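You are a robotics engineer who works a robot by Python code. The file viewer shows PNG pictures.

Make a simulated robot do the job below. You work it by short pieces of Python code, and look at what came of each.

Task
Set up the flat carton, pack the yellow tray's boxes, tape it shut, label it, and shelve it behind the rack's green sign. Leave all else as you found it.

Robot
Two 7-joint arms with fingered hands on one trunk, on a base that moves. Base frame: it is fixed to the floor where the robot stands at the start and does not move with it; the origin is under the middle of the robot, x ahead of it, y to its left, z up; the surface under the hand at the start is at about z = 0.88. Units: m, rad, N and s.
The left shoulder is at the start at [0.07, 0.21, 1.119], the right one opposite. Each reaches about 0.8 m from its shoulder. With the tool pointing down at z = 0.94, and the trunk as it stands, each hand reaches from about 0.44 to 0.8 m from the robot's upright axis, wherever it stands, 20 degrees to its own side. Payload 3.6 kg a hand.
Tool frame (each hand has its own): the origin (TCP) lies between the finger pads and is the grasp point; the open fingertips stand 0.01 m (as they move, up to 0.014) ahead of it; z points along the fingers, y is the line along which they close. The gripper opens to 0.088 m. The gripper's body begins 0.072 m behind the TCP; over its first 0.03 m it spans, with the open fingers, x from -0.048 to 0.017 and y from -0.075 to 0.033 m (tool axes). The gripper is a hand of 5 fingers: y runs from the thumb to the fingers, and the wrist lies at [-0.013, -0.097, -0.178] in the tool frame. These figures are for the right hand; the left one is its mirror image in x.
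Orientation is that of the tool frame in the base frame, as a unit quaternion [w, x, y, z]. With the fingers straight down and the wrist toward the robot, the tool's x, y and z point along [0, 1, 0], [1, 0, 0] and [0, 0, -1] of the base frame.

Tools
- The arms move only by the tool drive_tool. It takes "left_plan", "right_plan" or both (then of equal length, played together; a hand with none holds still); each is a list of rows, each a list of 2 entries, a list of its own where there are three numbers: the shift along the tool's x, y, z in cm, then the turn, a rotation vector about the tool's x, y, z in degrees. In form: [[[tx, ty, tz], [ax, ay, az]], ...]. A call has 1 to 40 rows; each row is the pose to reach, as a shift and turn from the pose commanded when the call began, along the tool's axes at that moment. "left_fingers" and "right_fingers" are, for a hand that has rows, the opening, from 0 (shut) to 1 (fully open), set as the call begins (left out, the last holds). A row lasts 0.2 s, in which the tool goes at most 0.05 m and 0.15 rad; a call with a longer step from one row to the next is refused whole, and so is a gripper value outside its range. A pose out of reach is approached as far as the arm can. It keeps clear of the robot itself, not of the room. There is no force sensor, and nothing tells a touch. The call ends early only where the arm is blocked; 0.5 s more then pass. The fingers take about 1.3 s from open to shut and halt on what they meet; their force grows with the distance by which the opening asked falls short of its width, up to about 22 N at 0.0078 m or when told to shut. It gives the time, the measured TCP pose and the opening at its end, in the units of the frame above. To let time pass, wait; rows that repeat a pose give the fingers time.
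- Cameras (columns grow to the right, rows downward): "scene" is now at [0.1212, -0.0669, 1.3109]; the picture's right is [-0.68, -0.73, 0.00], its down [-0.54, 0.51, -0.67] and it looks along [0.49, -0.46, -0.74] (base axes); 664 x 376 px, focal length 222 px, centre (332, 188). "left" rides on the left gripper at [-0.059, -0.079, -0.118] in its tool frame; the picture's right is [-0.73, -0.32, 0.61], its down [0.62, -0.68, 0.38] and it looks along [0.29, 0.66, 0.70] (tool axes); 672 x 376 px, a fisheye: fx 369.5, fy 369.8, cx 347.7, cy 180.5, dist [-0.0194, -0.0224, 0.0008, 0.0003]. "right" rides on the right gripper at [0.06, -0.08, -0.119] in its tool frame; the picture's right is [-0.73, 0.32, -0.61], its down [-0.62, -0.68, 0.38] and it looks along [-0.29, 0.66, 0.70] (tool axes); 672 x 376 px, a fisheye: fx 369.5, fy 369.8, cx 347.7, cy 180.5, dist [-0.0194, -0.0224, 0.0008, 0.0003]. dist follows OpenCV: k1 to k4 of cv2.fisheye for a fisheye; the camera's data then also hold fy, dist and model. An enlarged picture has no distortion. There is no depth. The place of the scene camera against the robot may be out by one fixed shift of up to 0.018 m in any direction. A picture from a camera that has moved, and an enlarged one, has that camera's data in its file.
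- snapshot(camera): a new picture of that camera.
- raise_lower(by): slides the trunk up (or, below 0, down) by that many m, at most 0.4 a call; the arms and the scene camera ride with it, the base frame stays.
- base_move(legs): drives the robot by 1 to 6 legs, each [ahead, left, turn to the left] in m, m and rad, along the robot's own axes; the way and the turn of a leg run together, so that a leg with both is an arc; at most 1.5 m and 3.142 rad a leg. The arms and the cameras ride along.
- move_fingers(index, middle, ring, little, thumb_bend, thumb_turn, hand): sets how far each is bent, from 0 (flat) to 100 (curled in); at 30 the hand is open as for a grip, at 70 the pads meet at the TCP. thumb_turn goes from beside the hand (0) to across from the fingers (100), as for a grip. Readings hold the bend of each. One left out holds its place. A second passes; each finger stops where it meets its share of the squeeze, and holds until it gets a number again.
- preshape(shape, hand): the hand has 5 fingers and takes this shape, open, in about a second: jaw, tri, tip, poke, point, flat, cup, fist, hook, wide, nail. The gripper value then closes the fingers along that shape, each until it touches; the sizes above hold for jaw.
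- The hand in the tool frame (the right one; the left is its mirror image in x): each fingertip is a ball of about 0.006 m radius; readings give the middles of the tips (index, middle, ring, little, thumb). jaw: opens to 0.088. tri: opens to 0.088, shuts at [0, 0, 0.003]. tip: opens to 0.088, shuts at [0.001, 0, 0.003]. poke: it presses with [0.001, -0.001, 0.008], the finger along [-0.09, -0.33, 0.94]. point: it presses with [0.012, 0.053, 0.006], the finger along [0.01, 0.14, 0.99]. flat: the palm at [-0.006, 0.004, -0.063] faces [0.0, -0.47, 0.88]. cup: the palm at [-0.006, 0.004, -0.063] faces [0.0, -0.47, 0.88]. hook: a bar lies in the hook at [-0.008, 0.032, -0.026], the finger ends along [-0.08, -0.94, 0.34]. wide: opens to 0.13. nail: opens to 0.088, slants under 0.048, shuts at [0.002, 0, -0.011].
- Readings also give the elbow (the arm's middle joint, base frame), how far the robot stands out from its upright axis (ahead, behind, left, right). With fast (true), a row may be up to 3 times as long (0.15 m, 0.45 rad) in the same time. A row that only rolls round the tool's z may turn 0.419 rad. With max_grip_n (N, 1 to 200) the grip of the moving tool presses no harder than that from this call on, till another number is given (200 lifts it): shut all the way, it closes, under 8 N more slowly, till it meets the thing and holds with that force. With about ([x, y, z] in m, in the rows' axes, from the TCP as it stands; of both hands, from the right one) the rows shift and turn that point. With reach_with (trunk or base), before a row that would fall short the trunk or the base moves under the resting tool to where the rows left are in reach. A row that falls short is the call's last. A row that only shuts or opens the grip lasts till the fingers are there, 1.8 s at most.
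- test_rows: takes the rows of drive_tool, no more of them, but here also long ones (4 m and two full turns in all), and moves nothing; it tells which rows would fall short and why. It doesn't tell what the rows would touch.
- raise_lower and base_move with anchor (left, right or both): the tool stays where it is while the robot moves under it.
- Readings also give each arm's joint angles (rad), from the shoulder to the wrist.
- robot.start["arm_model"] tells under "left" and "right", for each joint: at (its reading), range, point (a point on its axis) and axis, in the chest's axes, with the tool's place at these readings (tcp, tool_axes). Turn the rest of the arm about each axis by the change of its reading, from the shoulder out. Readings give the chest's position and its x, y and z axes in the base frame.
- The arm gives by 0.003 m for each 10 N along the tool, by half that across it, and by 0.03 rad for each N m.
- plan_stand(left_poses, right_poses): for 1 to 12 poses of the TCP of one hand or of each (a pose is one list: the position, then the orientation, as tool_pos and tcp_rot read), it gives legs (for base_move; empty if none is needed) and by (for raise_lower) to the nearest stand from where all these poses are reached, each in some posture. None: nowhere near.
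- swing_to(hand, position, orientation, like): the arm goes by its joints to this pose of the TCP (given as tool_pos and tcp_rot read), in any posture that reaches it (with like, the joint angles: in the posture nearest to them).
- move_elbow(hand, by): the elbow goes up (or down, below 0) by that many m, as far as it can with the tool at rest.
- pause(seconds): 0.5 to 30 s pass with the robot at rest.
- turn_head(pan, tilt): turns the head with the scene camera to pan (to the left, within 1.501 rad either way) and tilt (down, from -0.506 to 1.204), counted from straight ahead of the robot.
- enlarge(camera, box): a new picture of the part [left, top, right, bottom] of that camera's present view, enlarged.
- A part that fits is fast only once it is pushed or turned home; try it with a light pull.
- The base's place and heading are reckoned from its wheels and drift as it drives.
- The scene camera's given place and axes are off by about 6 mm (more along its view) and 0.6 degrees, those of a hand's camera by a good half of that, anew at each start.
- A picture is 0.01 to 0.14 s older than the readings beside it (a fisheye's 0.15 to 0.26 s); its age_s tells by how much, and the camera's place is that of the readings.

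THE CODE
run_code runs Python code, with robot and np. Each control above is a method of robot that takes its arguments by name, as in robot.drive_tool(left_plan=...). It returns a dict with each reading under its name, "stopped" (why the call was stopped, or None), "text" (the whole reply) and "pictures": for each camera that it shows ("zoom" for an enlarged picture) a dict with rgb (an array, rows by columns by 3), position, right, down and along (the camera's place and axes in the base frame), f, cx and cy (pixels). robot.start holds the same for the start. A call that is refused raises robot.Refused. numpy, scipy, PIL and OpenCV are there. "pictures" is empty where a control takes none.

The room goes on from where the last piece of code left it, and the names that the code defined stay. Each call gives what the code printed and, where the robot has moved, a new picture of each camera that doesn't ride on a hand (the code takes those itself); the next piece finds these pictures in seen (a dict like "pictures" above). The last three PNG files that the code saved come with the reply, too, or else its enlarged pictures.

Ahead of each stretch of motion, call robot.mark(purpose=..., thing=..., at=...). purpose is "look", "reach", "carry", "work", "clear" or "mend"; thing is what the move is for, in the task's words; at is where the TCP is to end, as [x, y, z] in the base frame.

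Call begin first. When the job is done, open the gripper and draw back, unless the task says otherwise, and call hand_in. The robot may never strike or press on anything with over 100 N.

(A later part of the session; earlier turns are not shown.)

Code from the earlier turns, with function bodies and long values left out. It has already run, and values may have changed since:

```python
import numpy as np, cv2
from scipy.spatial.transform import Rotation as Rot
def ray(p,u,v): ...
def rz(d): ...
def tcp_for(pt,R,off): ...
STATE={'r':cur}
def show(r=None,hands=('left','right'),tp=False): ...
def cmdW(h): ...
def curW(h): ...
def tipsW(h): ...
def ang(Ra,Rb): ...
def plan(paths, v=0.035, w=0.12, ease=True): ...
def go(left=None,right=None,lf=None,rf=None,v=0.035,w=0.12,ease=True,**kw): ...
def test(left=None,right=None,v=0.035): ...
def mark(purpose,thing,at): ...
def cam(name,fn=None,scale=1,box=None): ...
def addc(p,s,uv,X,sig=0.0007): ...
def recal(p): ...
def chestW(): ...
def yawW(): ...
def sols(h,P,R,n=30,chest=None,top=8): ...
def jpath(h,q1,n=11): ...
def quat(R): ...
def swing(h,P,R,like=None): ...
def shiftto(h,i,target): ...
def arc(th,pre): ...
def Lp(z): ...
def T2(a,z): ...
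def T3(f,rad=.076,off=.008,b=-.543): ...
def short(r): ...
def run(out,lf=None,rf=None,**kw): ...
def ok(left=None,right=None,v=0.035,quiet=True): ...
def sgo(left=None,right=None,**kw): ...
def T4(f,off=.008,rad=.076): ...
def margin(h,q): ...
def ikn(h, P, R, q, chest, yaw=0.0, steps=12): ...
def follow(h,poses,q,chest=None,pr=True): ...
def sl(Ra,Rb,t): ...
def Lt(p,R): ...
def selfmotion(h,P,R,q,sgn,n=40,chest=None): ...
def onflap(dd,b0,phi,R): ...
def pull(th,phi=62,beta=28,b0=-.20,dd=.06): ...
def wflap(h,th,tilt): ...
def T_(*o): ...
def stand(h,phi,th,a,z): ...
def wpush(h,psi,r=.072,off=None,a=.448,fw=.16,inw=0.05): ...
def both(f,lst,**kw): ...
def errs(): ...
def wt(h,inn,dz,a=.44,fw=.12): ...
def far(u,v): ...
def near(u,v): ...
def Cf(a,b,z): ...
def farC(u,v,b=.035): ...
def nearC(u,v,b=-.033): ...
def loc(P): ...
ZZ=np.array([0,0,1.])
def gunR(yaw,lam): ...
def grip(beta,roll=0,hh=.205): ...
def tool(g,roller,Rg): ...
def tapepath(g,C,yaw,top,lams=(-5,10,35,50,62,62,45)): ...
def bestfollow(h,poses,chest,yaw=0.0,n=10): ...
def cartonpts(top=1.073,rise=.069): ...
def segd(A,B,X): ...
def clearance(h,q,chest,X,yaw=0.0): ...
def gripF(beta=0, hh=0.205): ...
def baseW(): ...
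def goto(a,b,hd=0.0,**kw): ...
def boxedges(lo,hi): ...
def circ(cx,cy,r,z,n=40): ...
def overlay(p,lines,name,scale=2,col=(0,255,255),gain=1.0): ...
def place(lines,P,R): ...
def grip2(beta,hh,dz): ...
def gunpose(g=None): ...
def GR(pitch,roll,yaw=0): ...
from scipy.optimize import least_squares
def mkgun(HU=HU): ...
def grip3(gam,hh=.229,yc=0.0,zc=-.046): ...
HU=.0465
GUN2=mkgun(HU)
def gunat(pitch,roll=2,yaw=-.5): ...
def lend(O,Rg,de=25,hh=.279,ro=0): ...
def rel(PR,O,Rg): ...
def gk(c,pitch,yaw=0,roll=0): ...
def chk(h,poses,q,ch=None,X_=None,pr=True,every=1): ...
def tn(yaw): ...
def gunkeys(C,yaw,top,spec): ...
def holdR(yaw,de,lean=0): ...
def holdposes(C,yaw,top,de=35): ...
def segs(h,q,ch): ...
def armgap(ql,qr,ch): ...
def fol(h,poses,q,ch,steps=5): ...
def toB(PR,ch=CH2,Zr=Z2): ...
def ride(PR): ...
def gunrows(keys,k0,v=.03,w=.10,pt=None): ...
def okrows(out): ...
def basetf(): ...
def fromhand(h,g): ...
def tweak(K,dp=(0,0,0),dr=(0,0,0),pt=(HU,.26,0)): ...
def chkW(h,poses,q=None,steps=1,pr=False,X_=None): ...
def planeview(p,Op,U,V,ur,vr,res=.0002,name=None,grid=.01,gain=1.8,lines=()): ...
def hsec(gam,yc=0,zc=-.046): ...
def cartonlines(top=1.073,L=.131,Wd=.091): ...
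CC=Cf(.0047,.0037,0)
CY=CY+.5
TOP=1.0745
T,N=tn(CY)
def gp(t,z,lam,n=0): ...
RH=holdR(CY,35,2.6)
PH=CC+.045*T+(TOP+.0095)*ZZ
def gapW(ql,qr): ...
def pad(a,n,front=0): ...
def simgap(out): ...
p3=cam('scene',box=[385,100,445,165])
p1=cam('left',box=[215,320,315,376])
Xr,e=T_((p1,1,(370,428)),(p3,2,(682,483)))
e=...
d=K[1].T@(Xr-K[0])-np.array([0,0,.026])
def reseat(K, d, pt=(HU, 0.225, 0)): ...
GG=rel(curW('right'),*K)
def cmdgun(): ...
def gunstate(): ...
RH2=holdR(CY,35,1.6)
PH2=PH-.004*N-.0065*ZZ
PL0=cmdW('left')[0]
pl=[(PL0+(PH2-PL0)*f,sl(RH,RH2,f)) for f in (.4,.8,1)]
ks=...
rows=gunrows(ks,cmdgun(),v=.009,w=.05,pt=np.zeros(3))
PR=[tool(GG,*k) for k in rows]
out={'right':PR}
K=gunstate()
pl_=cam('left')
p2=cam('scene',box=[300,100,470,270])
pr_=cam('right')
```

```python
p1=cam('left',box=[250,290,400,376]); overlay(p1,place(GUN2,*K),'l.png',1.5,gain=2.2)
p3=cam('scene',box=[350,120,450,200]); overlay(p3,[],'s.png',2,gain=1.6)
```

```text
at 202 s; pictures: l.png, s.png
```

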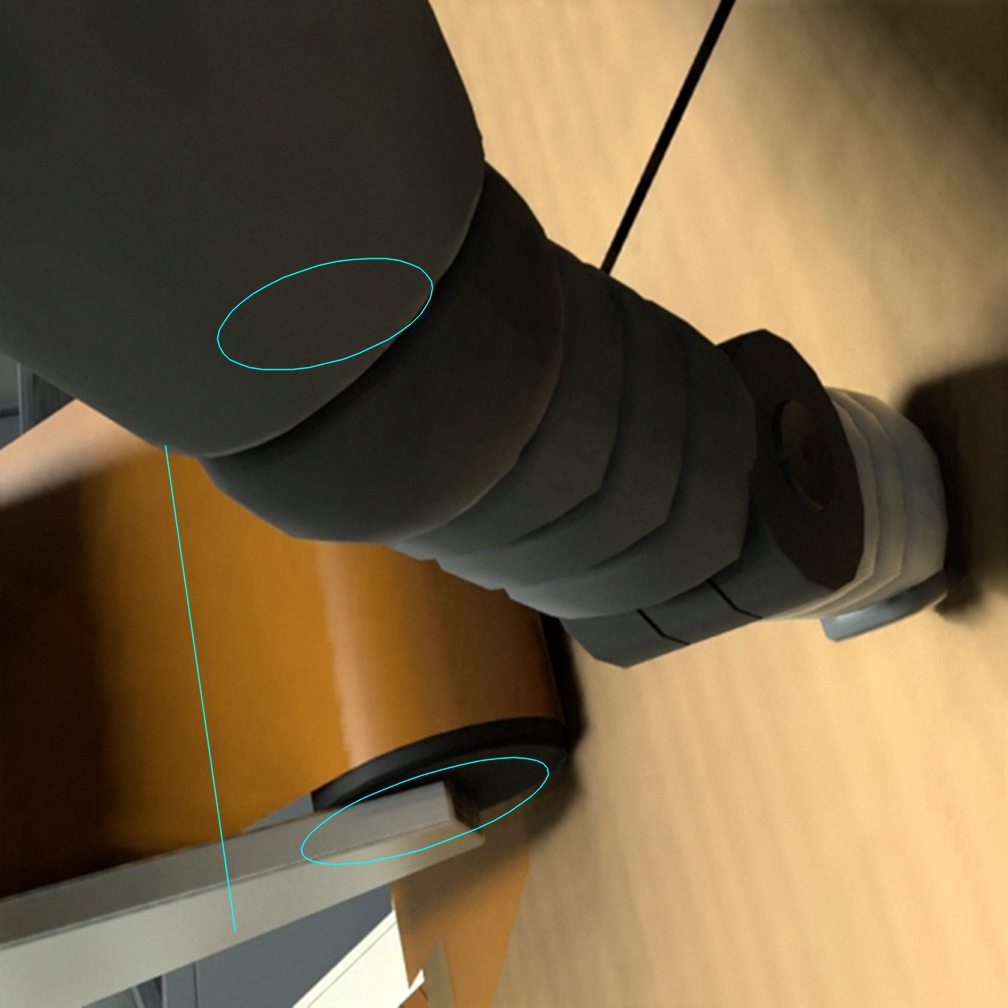

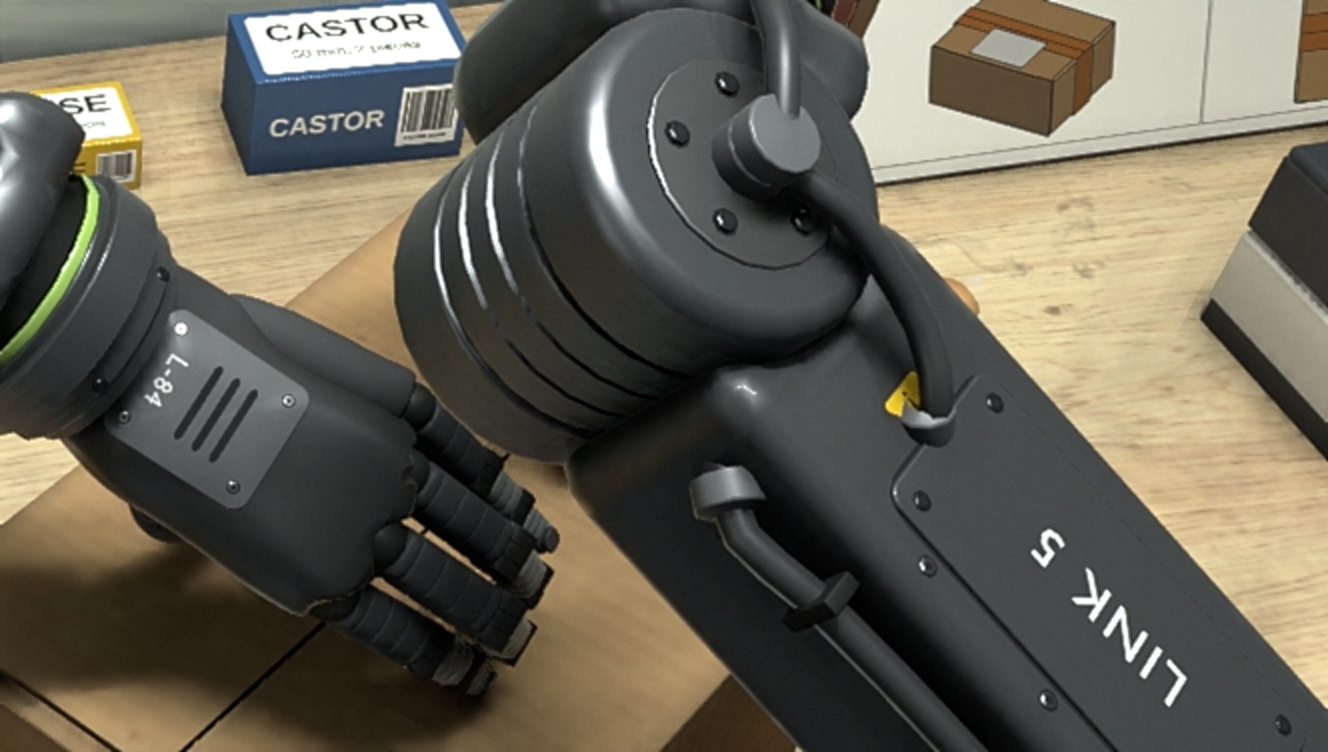

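```python
IT=np.array(STATE['r']['left_fingertips'][0]); print(IT)
RB=rz(15)@holdR(CY,30,8); tipB=CC+.04*T+.072*N+(TOP+.0055)*ZZ
PB=tcp_for(tipB,RB,IT); PL0,RL0=cmdW('left')
path=[(PL0+.017*ZZ+.012*N,RL0),(PB+.016*ZZ-.008*N,RB),(PB-.0035*ZZ,RB)]
print(chkW('left',path,pr=True)[:2], [ (loc(PB+RB@np.array(x))-[0,0,TOP]).round(3) for x in STATE['r']['left_fingertips']])
ks=[gp(0,.0088,28,.002),gp(.06,.0082,40,.002),gp(.118,.0075,50,.002),gp(.132,.005,55,.002),gp(.138,-.004,58,.002),gp(.138,-.046,60,.002),gp(.138,-.046,40,.002)]
rows=gunrows(ks,cmdgun(),v=.012,w=.06,pt=np.zeros(3)); PR=[tool(GG,*k) for k in rows]
print(len(PR),chkW('right',PR[::3],pr=True,X_=cartonpts(1.075,0))[:2]); print(okrows({'right':PR}),ok(left=path))
print(simgap({'left':[path[-1]]*len(PR[::3]),'right':PR[::3]}))
```

```text
[-0.0013  0.0432  0.0028]
   l [ 1.44  0.35 -1.64  1.39  2.16 -0.79 -1.79] 0.62 elb [ 0.35 -0.13  1.29] [0.284, 0.071, -0.017, 0.031]
   l [ 1.36  0.45 -1.51  1.22  2.19 -0.88 -1.74] 0.54 elb [ 0.34 -0.1   1.27] [0.306, 0.134, 0.023, 0.09]
   l [ 1.33  0.44 -1.51  1.17  2.2  -0.89 -1.8 ] 0.53 elb [ 0.34 -0.1   1.26] [0.3, 0.128, 0.016, 0.083]
(0.53, -0.017) [array([0.072, 0.04 , 0.006]), array([0.078, 0.031, 0.01 ]), array([0.081, 0.022, 0.019]), array([0.084, 0.018, 0.037]), array([ 0.153,  0.057, -0.003])]
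   r [ 0.67  0.33 -0.65  1.89 -0.87 -1.03  2.45] 0.38 elb [ 0.13 -0.68  1.11] [0.171, 0.09, 0.133, 0.232]
   r [ 0.55  0.24 -0.7   1.98 -1.1  -1.02  2.41] 0.4 elb [ 0.11 -0.65  1.08] [0.164, 0.069, 0.113, 0.213]
   r [ 0.44  0.16 -0.77  2.03 -1.36 -0.98  2.39] 0.44 elb [ 0.09 -0.62  1.06] [0.167, 0.065, 0.106, 0.203]
   r [ 0.34  0.09 -0.86  2.04 -1.62 -0.94  2.41] 0.47 elb [ 0.07 -0.59  1.04] [0.179, 0.082, 0.117, 0.208]
   r [ 0.25  0.04 -0.95  2.02 -1.88 -0.92  2.45] 0.44 elb [ 0.05 -0.56  1.03] [0.195, 0.111, 0.137, 0.226]
   r [ 0.24  0.03 -1.09  1.96 -2.05 -0.99  2.47] 0.42 elb [ 0.04 -0.56  1.03] [0.2, 0.136, 0.161, 0.252]
   r [ 0.24  0.05 -1.21  1.82 -2.23 -1.11  2.55] 0.3 elb [ 0.04 -0.56  1.03] [0.204, 0.147, 0.164, 0.258]
   r [ 0.24  0.07 -1.23  1.73 -2.26 -1.19  2.62] 0.23 elb [ 0.03 -0.57  1.03] [0.207, 0.147, 0.152, 0.252]
   r [ 0.15  0.01 -1.09  1.85 -2.17 -1.06  2.62] 0.35 elb [ 0.01 -0.55  1.03] [0.224, 0.151, 0.144, 0.244]
   r [ 0.17  0.01 -1.05  1.93 -1.98 -1.05  2.54] 0.36 elb [ 0.02 -0.55  1.03] [0.216, 0.143, 0.138, 0.237]
28 (0.23, 0.065)
True True
[0.124, 0.116, 0.111, 0.112, 0.114, 0.106, 0.104, 0.11, 0.106, 0.107]
at 202 s; pictures: scene
```

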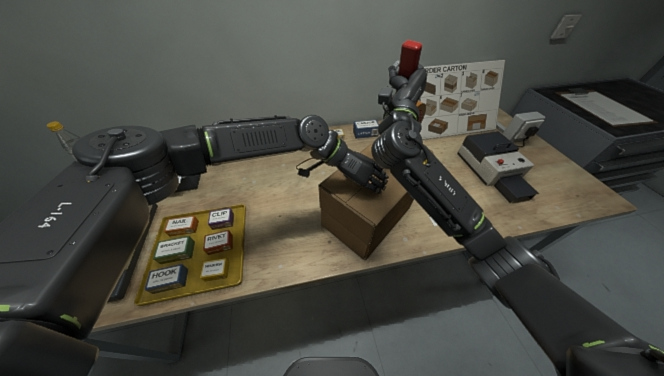

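```python
mark('work','carton',path[-1][0]); go(left=path,v=[.015,.03,.01])
show(); print([loc(t).round(4) for t in tipsW('left')[[0,1,4]]]); K=gunstate()
pl_=cam('left'); p2=cam('scene',box=[300,100,470,270])
overlay(p2,place(GUN2,*K)+cartonlines(),'s.png',2,gain=1.3); overlay(pl_,place(GUN2,*K),'l.png',2,gain=1.4)
```

```text
t 203.7 stopped None base [-0.0931, -0.3309, -0.268] chest [-0.0707 -0.3368  1.3299]
left W [ 0.5187 -0.4582  1.0747] err mm [3.2 1.8 1.2] deg [-0.8  0.5 -0. ] w 0.0727 bend [35.0, 37.0, 37.0, 37.0, 38.0, 98.0] q [1.393, 0.435, -1.628, 1.148, 2.36, -0.848, -1.888] elb [ 0.34 -0.1   1.28]
right W [ 0.5324 -0.5982  1.3249] err mm [0.7 0.8 0.1] deg [-0.2  0.5 -0.1] w 0.0098 bend [89.0, 90.0, 91.0, 83.0, 81.0, 100.0] q [0.723, 0.389, -0.702, 1.876, -0.805, -1.082, 2.494] elb [ 0.13 -0.69  1.12]
[array([0.0735, 0.0402, 1.0783]), array([0.0798, 0.0306, 1.0839]), array([0.1583, 0.0604, 1.0672])]
roller n,t,z [ 0.001  -0.0613  0.0097] cmd [ 0.002  -0.062   0.0092] lam 14.9 rot err n,t,z [ 0.09  0.49 -0.08] bend [89.0, 90.0, 91.0, 83.0, 81.0, 100.0]
at 204 s; pictures: scene, s.png, l.png
```

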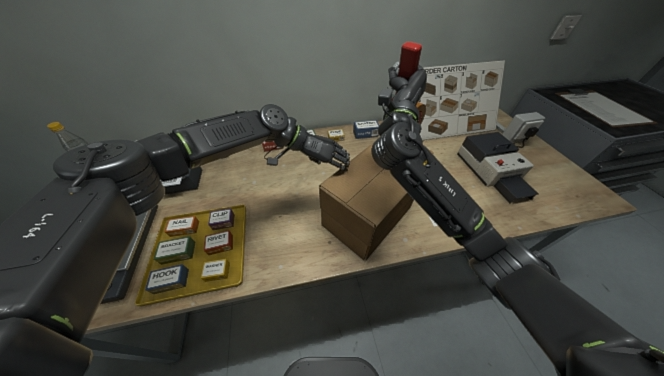

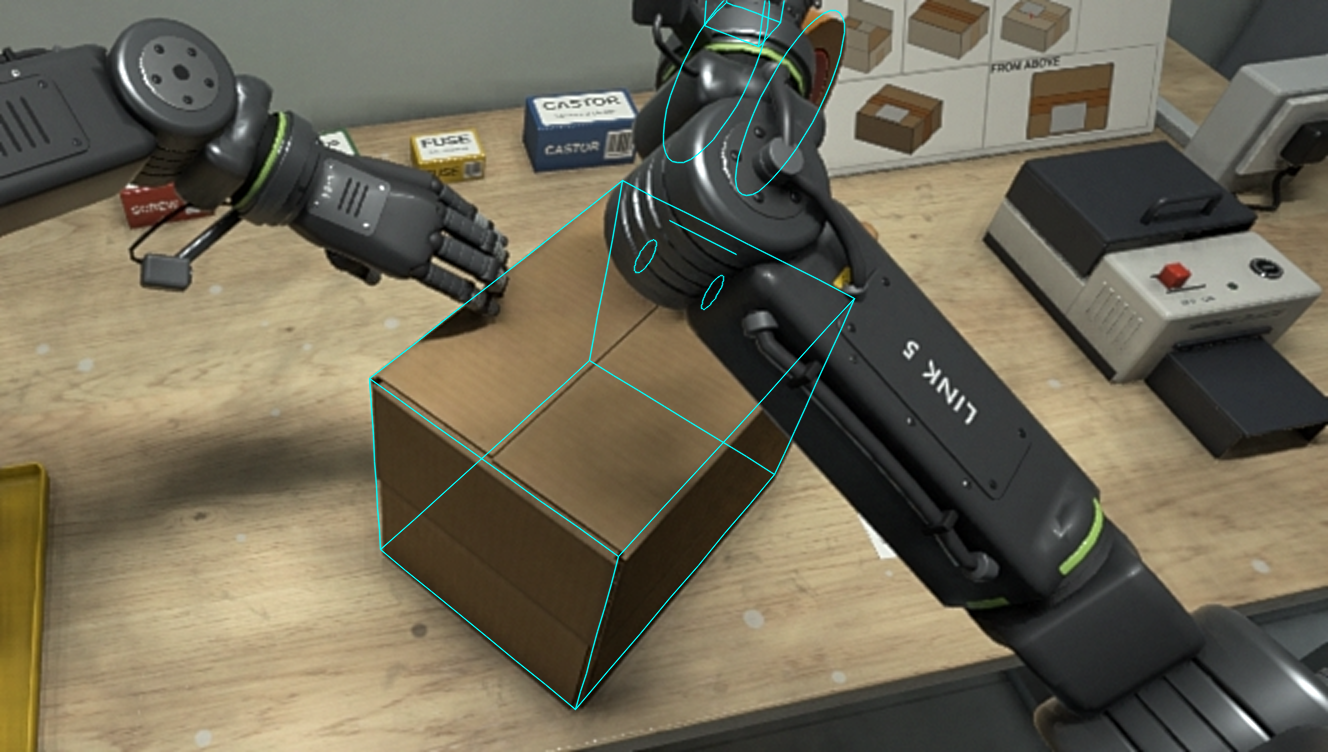

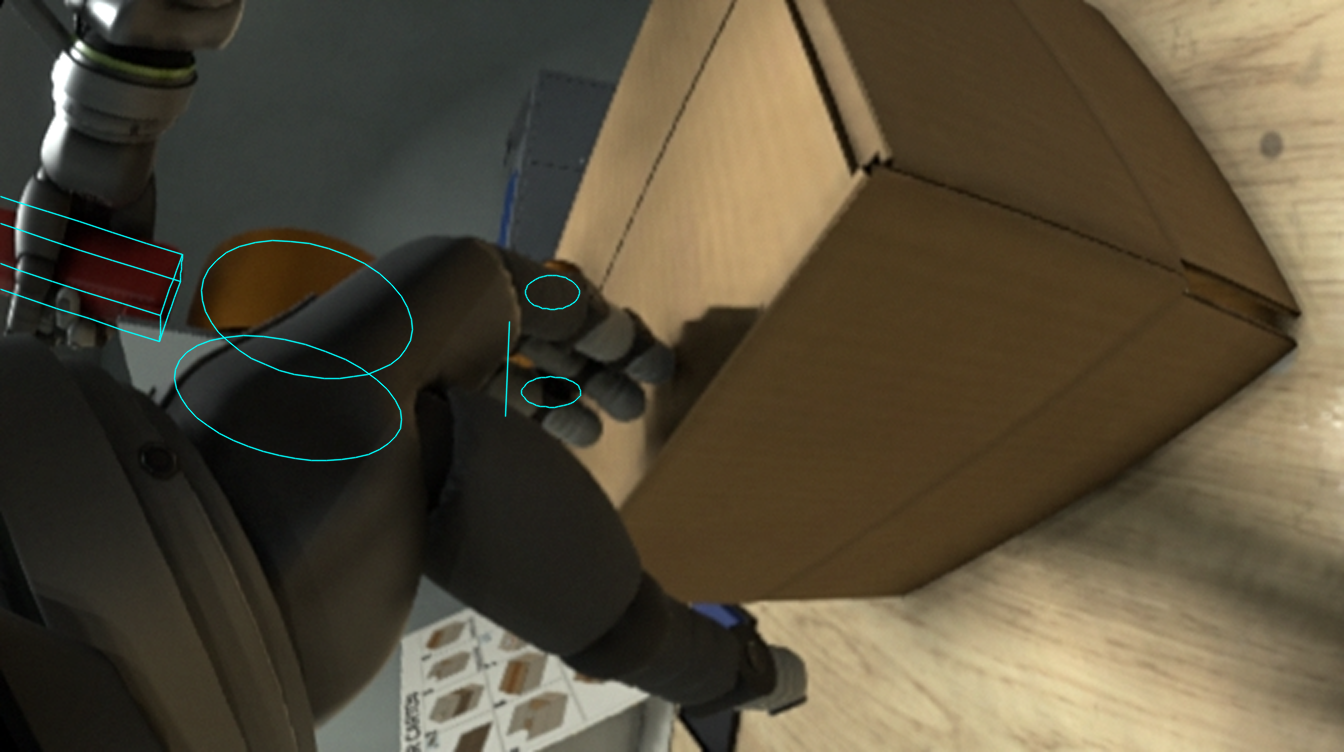

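```python
ks=[gp(0,.0088,28,.003),gp(.06,.008,40,.004),gp(.112,.007,50,.0045)]
rows=gunrows(ks,cmdgun(),v=.013,w=.06,pt=np.zeros(3)); PR=[tool(GG,*k) for k in rows]
mark('work','tape',PR[-1][0]); run({'right':PR})
show(); print([loc(t).round(4) for t in tipsW('left')[[0]]]); K=gunstate()
pl_=cam('left'); p2=cam('scene',box=[290,110,450,270]); pr_=cam('right')
overlay(p2,place(GUN2,*K)+cartonlines(),'s.png',2,gain=1.3); overlay(pl_,place(GUN2,*K),'l.png',2,gain=1.4); overlay(pr_,place(GUN2,*K),'r.png',2,gain=1.4)
```

```text
t 207.2 stopped None base [-0.0931, -0.3309, -0.268] chest [-0.0721 -0.336   1.3286]
left W [ 0.5188 -0.4599  1.0772] err mm [3.3 0.1 3.7] deg [-1.2  0.8  0.3] w 0.0725 bend [37.0, 37.0, 37.0, 37.0, 38.0, 98.0] q [1.395, 0.431, -1.623, 1.145, 2.365, -0.846, -1.883] elb [ 0.34 -0.11  1.28]
right W [ 0.3489 -0.3437  1.2835] err mm [-1.  -0.5 -0.5] deg [-1.  0. -0.] w 0.0099 bend [89.0, 90.0, 91.0, 83.0, 81.0, 100.0] q [0.463, 0.136, -1.244, 1.97, -1.826, -1.196, 2.368] elb [ 0.09 -0.6   1.06]
[array([0.0752, 0.0405, 1.0781])]
roller n,t,z [0.0012 0.1095 0.0087] cmd [0.0045 0.112  0.007 ] lam 50.8 rot err n,t,z [-0.77  0.6  -0.04] bend [89.0, 90.0, 91.0, 83.0, 81.0, 100.0]
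at 207 s; pictures: scene, s.png, l.png, r.png
```

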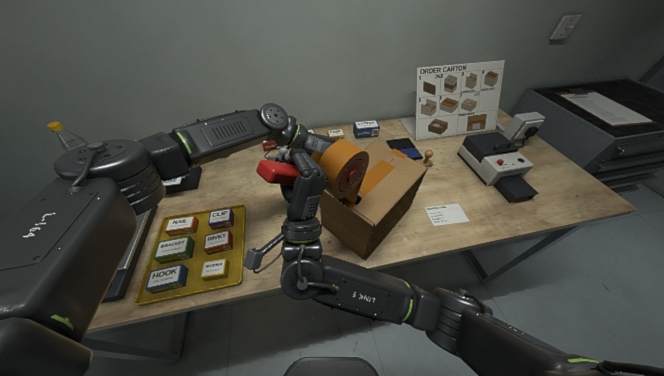

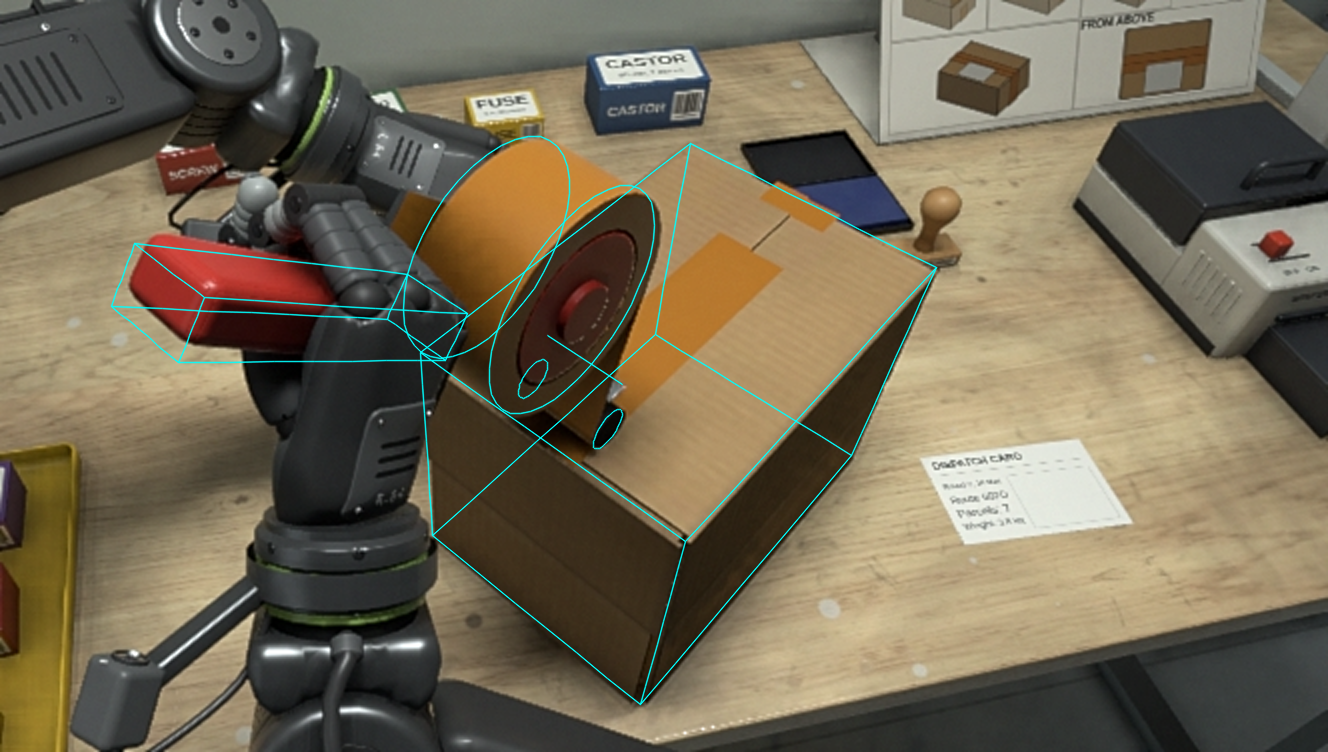

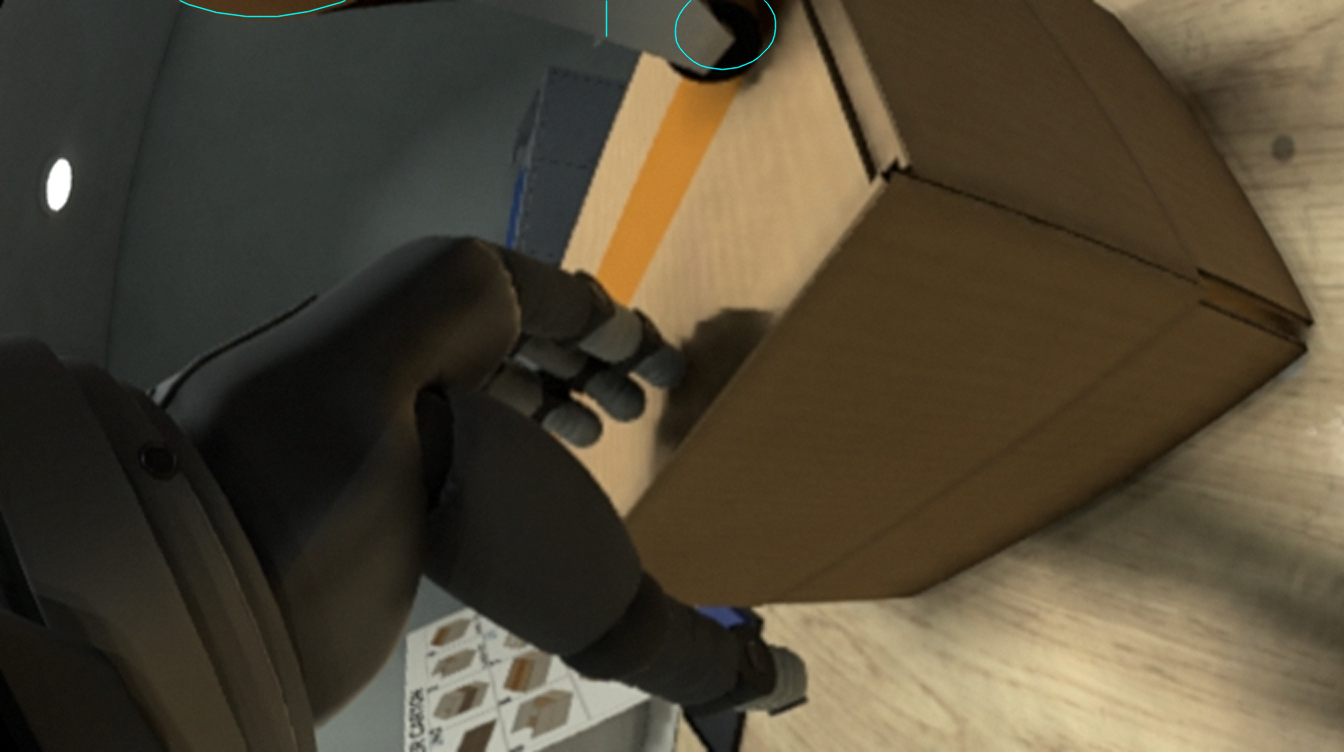

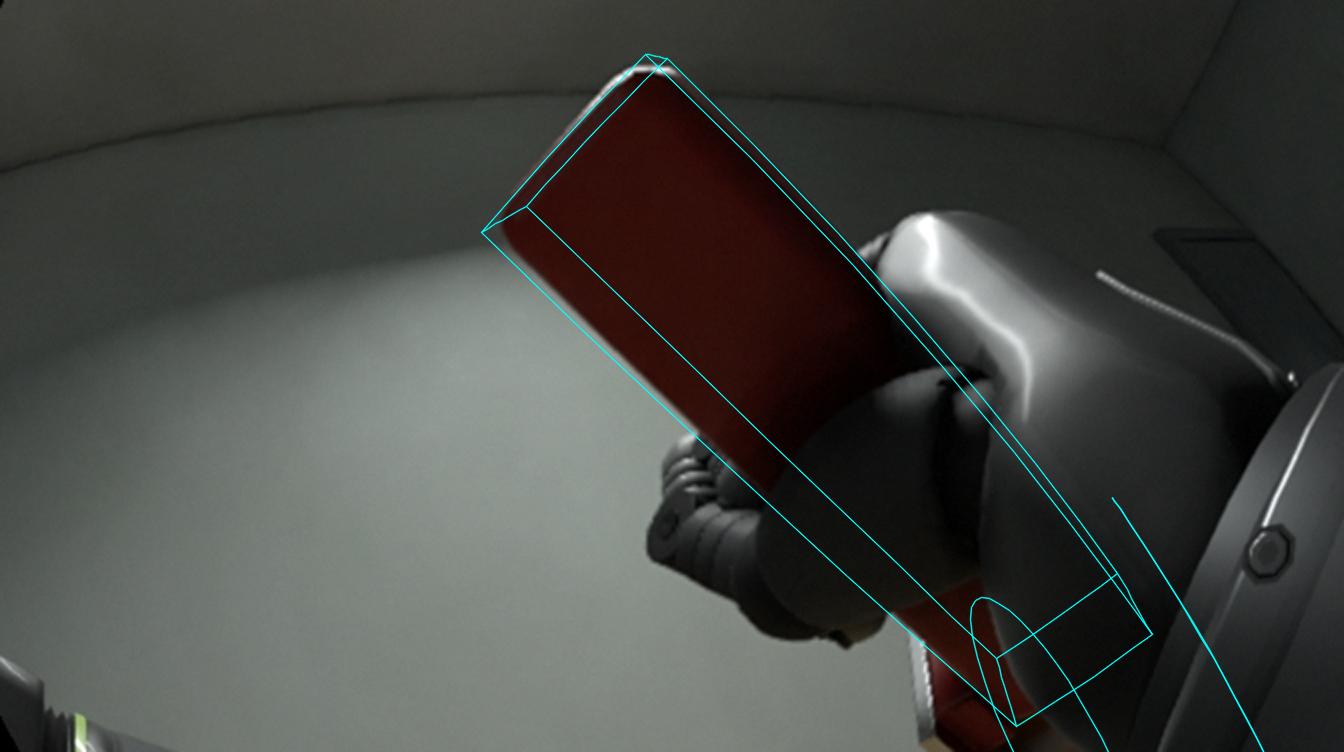

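```python
p3=cam('scene',box=[375,135,425,185]); overlay(p3,[],'s.png',2,gain=1.2)
p4=cam('scene',box=[325,175,385,225]); overlay(p4,place(GUN2,*K)+cartonlines(),'s2.png',2,gain=1.5)
p1=cam('left',box=[270,0,430,110]); overlay(p1,place(GUN2,*K),'l.png',1.5,gain=1.6)
```

```text
at 207 s; pictures: s.png, s2.png, l.png
```

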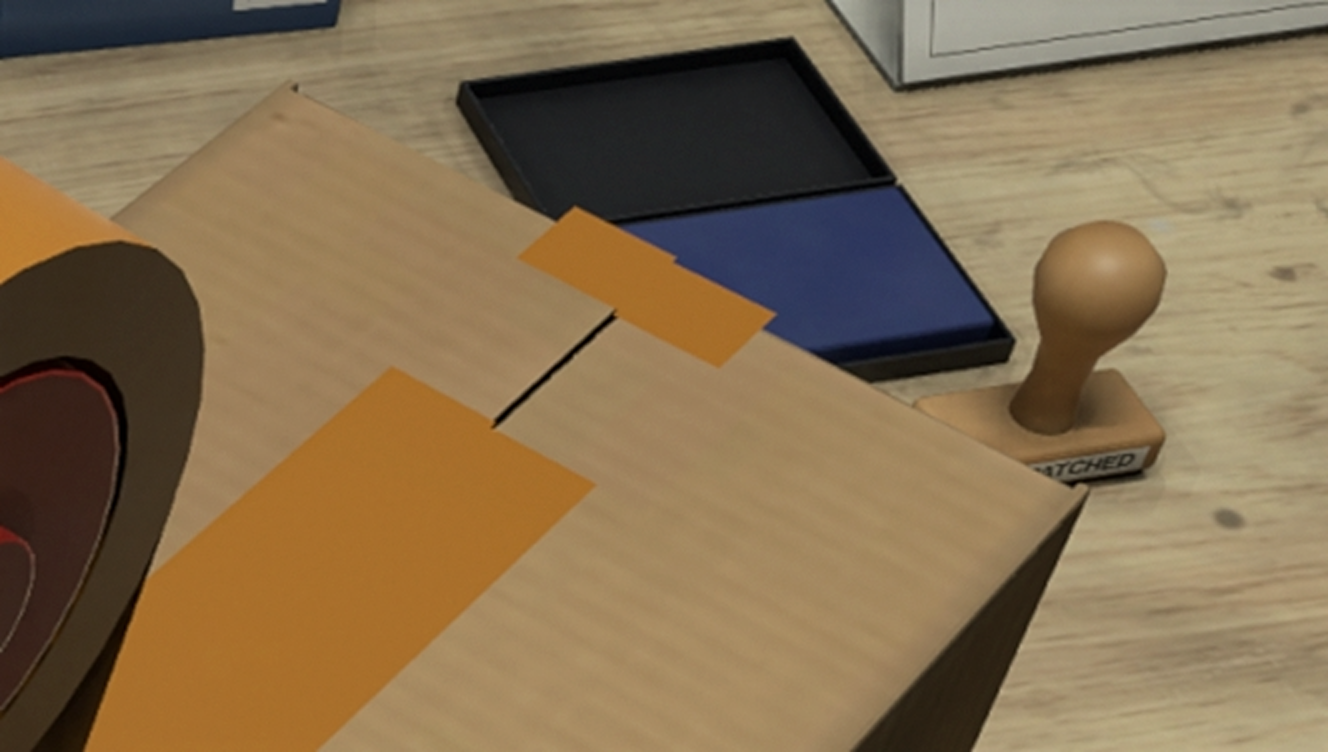

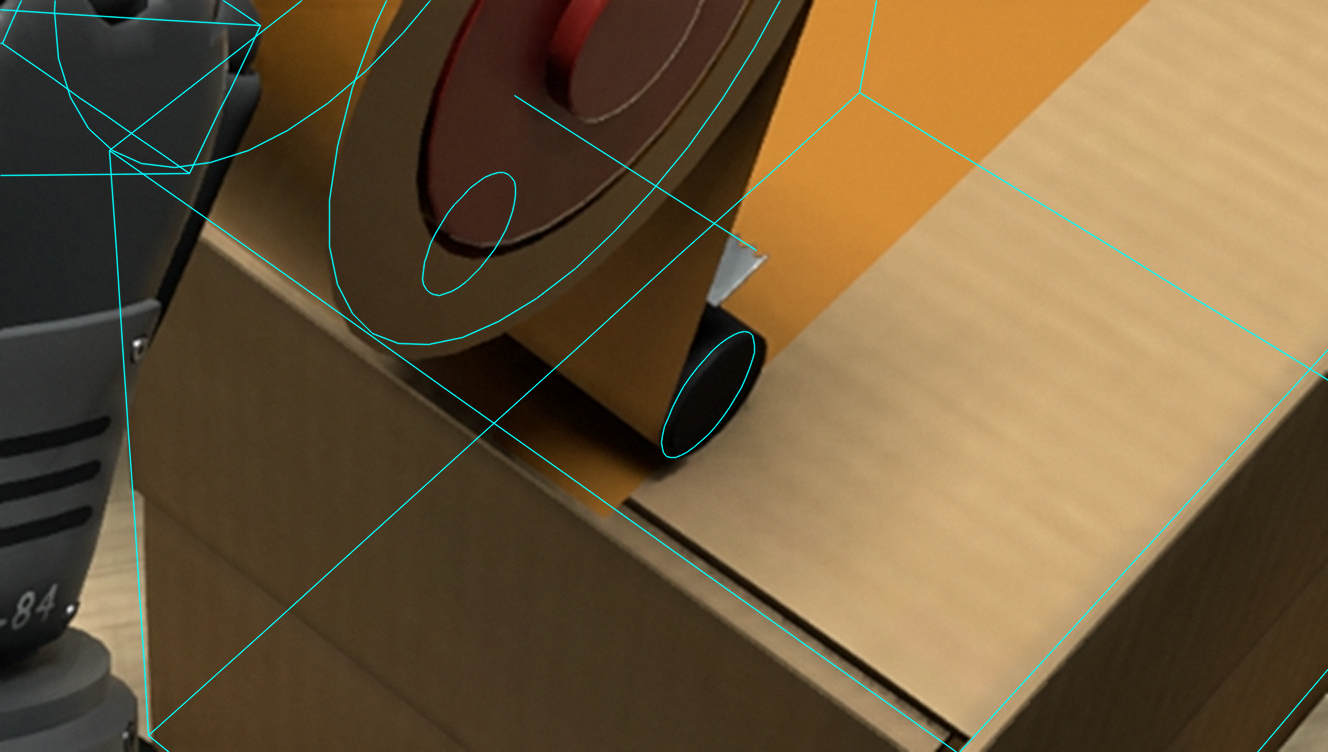

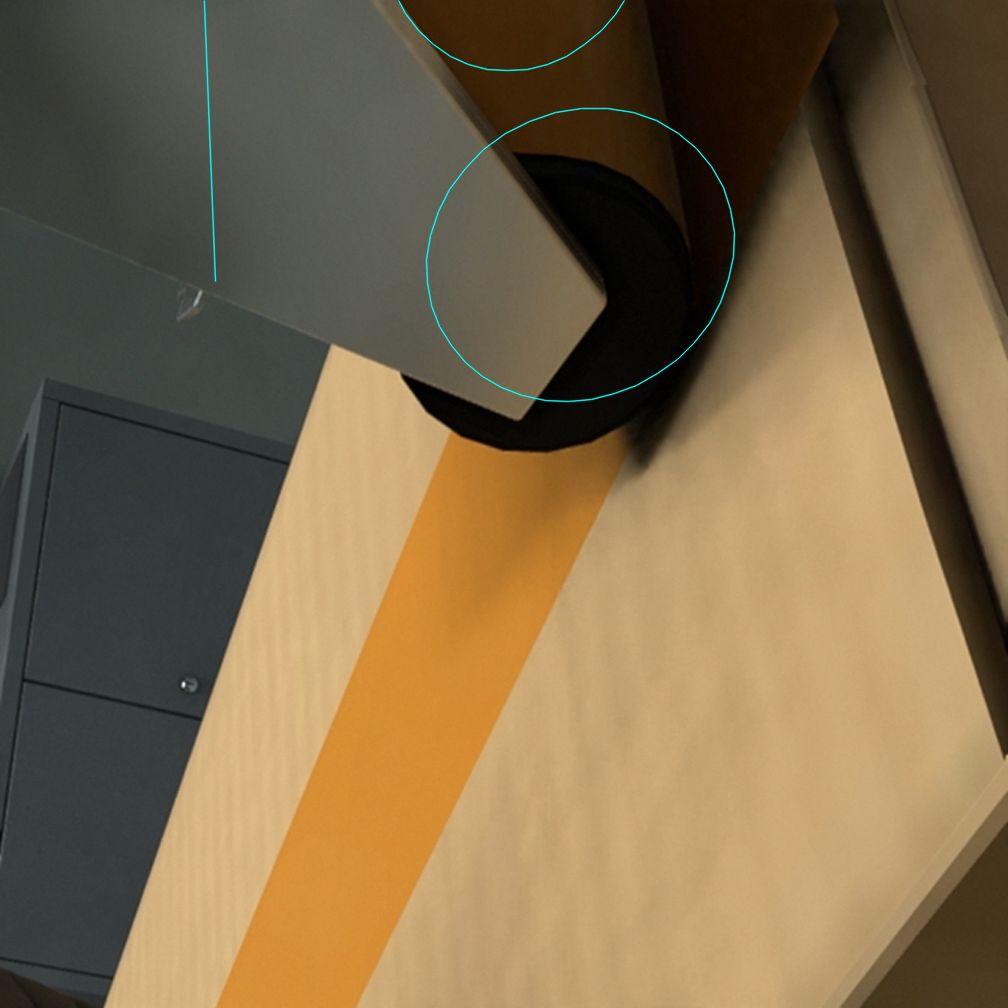

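```python
ks=[gp(.128,.006,53,.0045),gp(.135,.001,57,.0045),gp(.1355,-.012,60,.0045),gp(.1355,-.052,61,.0045)]
rows=gunrows(ks,cmdgun(),v=.009,w=.05,pt=np.zeros(3)); PR=[tool(GG,*k) for k in rows]
PL0,RL0=cmdW('left'); out={'right':PR,'left':pad([(PL0-.001*ZZ,RL0),(PL0-.002*ZZ,RL0)],len(PR))}
assert okrows(out)
mark('work','tape',PR[-1][0]); run(out)
show(); print([loc(t).round(4) for t in tipsW('left')[[0]]]); K=gunstate()
pl_=cam('left'); p2=cam('scene',box=[290,110,450,270])
overlay(p2,place(GUN2,*K)+cartonlines(),'s.png',2,gain=1.3); overlay(pl_,place(GUN2,*K),'l.png',2,gain=1.4)
p4=cam('scene',box=[315,185,385,250]); overlay(p4,place(GUN2,*K)+cartonlines(),'s2.png',2,gain=1.8)
```

```text
t 210.0 stopped None base [-0.0931, -0.3309, -0.268] chest [-0.0727 -0.3366  1.3282]
left W [ 0.5186 -0.4612  1.0776] err mm [ 3.1 -1.2  6.1] deg [-1.4  0.7  0.4] w 0.0718 bend [38.0, 37.0, 37.0, 37.0, 38.0, 98.0] q [1.393, 0.433, -1.621, 1.145, 2.365, -0.845, -1.883] elb [ 0.34 -0.1   1.27]
right W [ 0.3125 -0.2953  1.1985] err mm [-2.3 -0.5  2.3] deg [-4.  -1.3 -0.1] w 0.0122 bend [90.0, 91.0, 90.0, 80.0, 83.0, 100.0] q [0.365, 0.126, -1.349, 1.703, -2.206, -1.257, 2.541] elb [ 0.06 -0.59  1.04]
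[array([0.0735, 0.0402, 1.0792])]
roller n,t,z [-0.0016  0.1247 -0.0365] cmd [ 0.0045  0.1355 -0.052 ] lam 65.1 rot err n,t,z [-4.05  1.3  -0.05] bend [90.0, 91.0, 90.0, 80.0, 83.0, 100.0]
at 210 s; pictures: scene, s.png, l.png, s2.png
```

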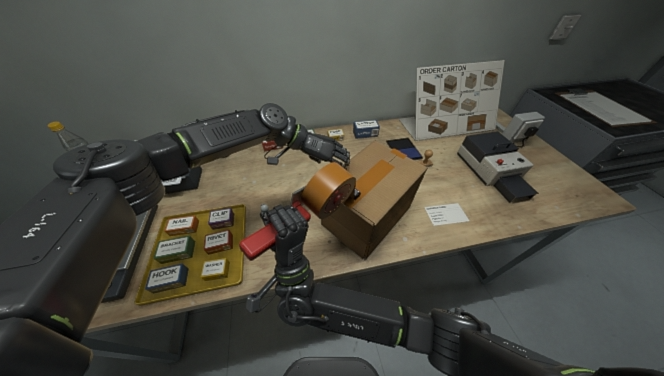

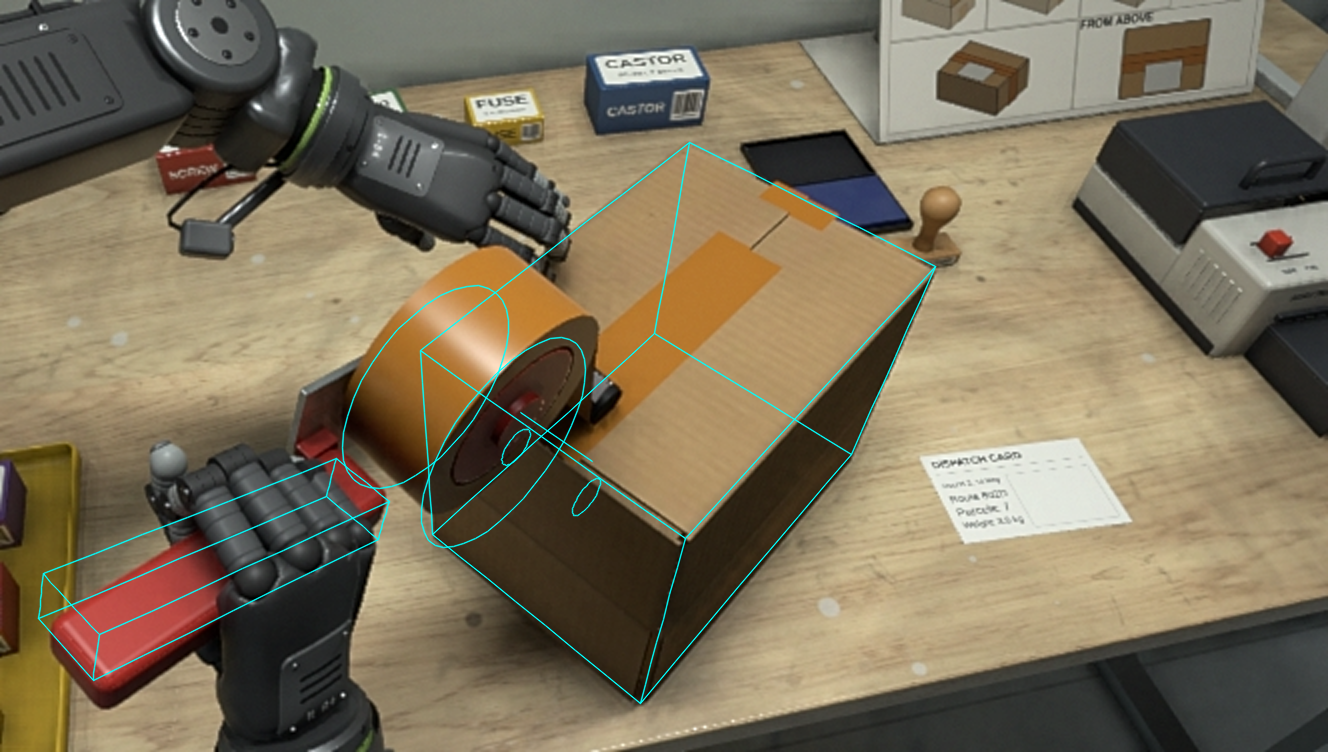

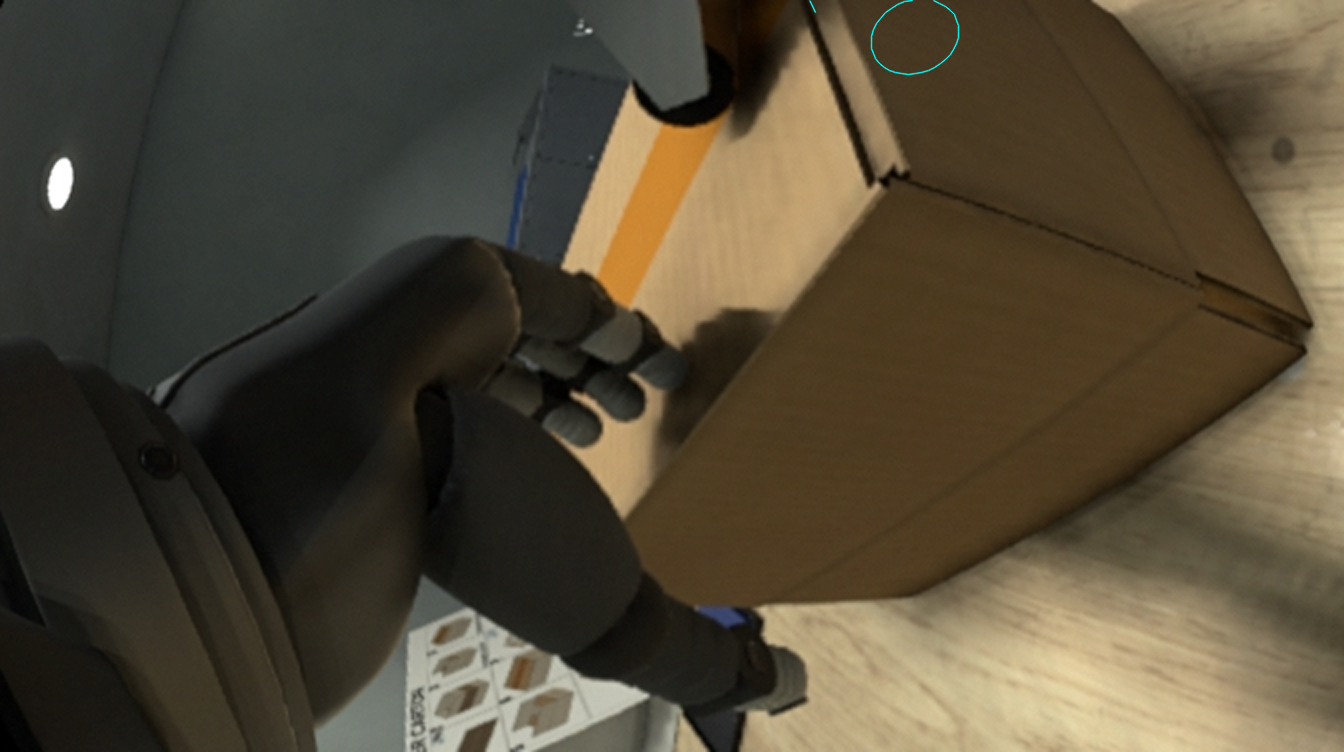

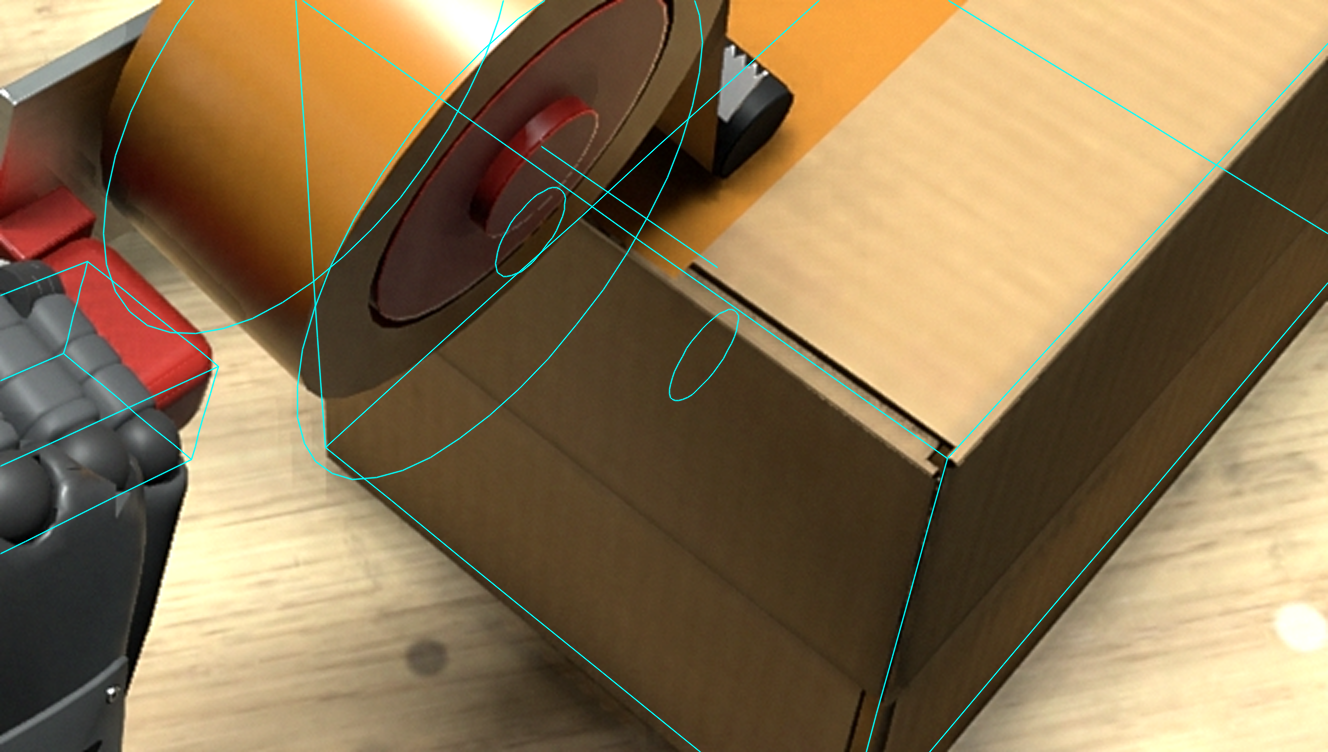

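```python
def fitgun(K0,obs,reg=.02,pt=(HU,.225,0)):
    # obs: (picture, scale, (u,v), point in gun axes)
    def f(x):
        K=tweak(K0,x[:3],x[3:],pt); r=[]
        for p,s,uv,G in obs:
            Xw=K[0]+K[1]@np.array(G); o,d=ray(p,uv[0]/s,uv[1]/s); e=Xw-o; r+=list((e-d*(e@d))*1000)
        return np.r_[r,x[:3]*1000*reg*5,x[3:]*reg]
    s=least_squares(f,np.zeros(6)); print('fit',s.x[:3].round(4),s.x[3:].round(1),'res mm',np.linalg.norm(s.fun[:-6].reshape(-1,3),axis=1).round(1)); return tweak(K0,s.x[:3],s.x[3:],pt)
RN=(0,0,.026); RF=(0,0,-.026); HUB=(.068,.100,.0245); HEND=(HU,.294,0)
Ka=fitgun(K,[(p4,2,(757,130),RN),(pl_,2,(685,88),RF),(p4,2,(520,158),HUB),(p2,2,(82,660),HEND)])
print((loc(Ka[0])-[0,0,TOP]).round(4),np.degrees(np.arctan2(Ka[1][:,1]@T,Ka[1][2,1])))
overlay(p2,place(GUN2,*Ka),'s.png',2,gain=1.3); overlay(pl_,place(GUN2,*Ka),'l.png',2,gain=1.4)
pr_=cam('right'); overlay(pr_,place(GUN2,*Ka),'r.png',2,gain=1.6)
```

```text
fit [-0.0045 -0.002  -0.0011] [  1.5 -11.5  14.6] res mm [1.  1.8 3.5 3.7]
[0.01   0.0959 0.0105] 79.724546816919
at 210 s; pictures: s.png, l.png, r.png
```

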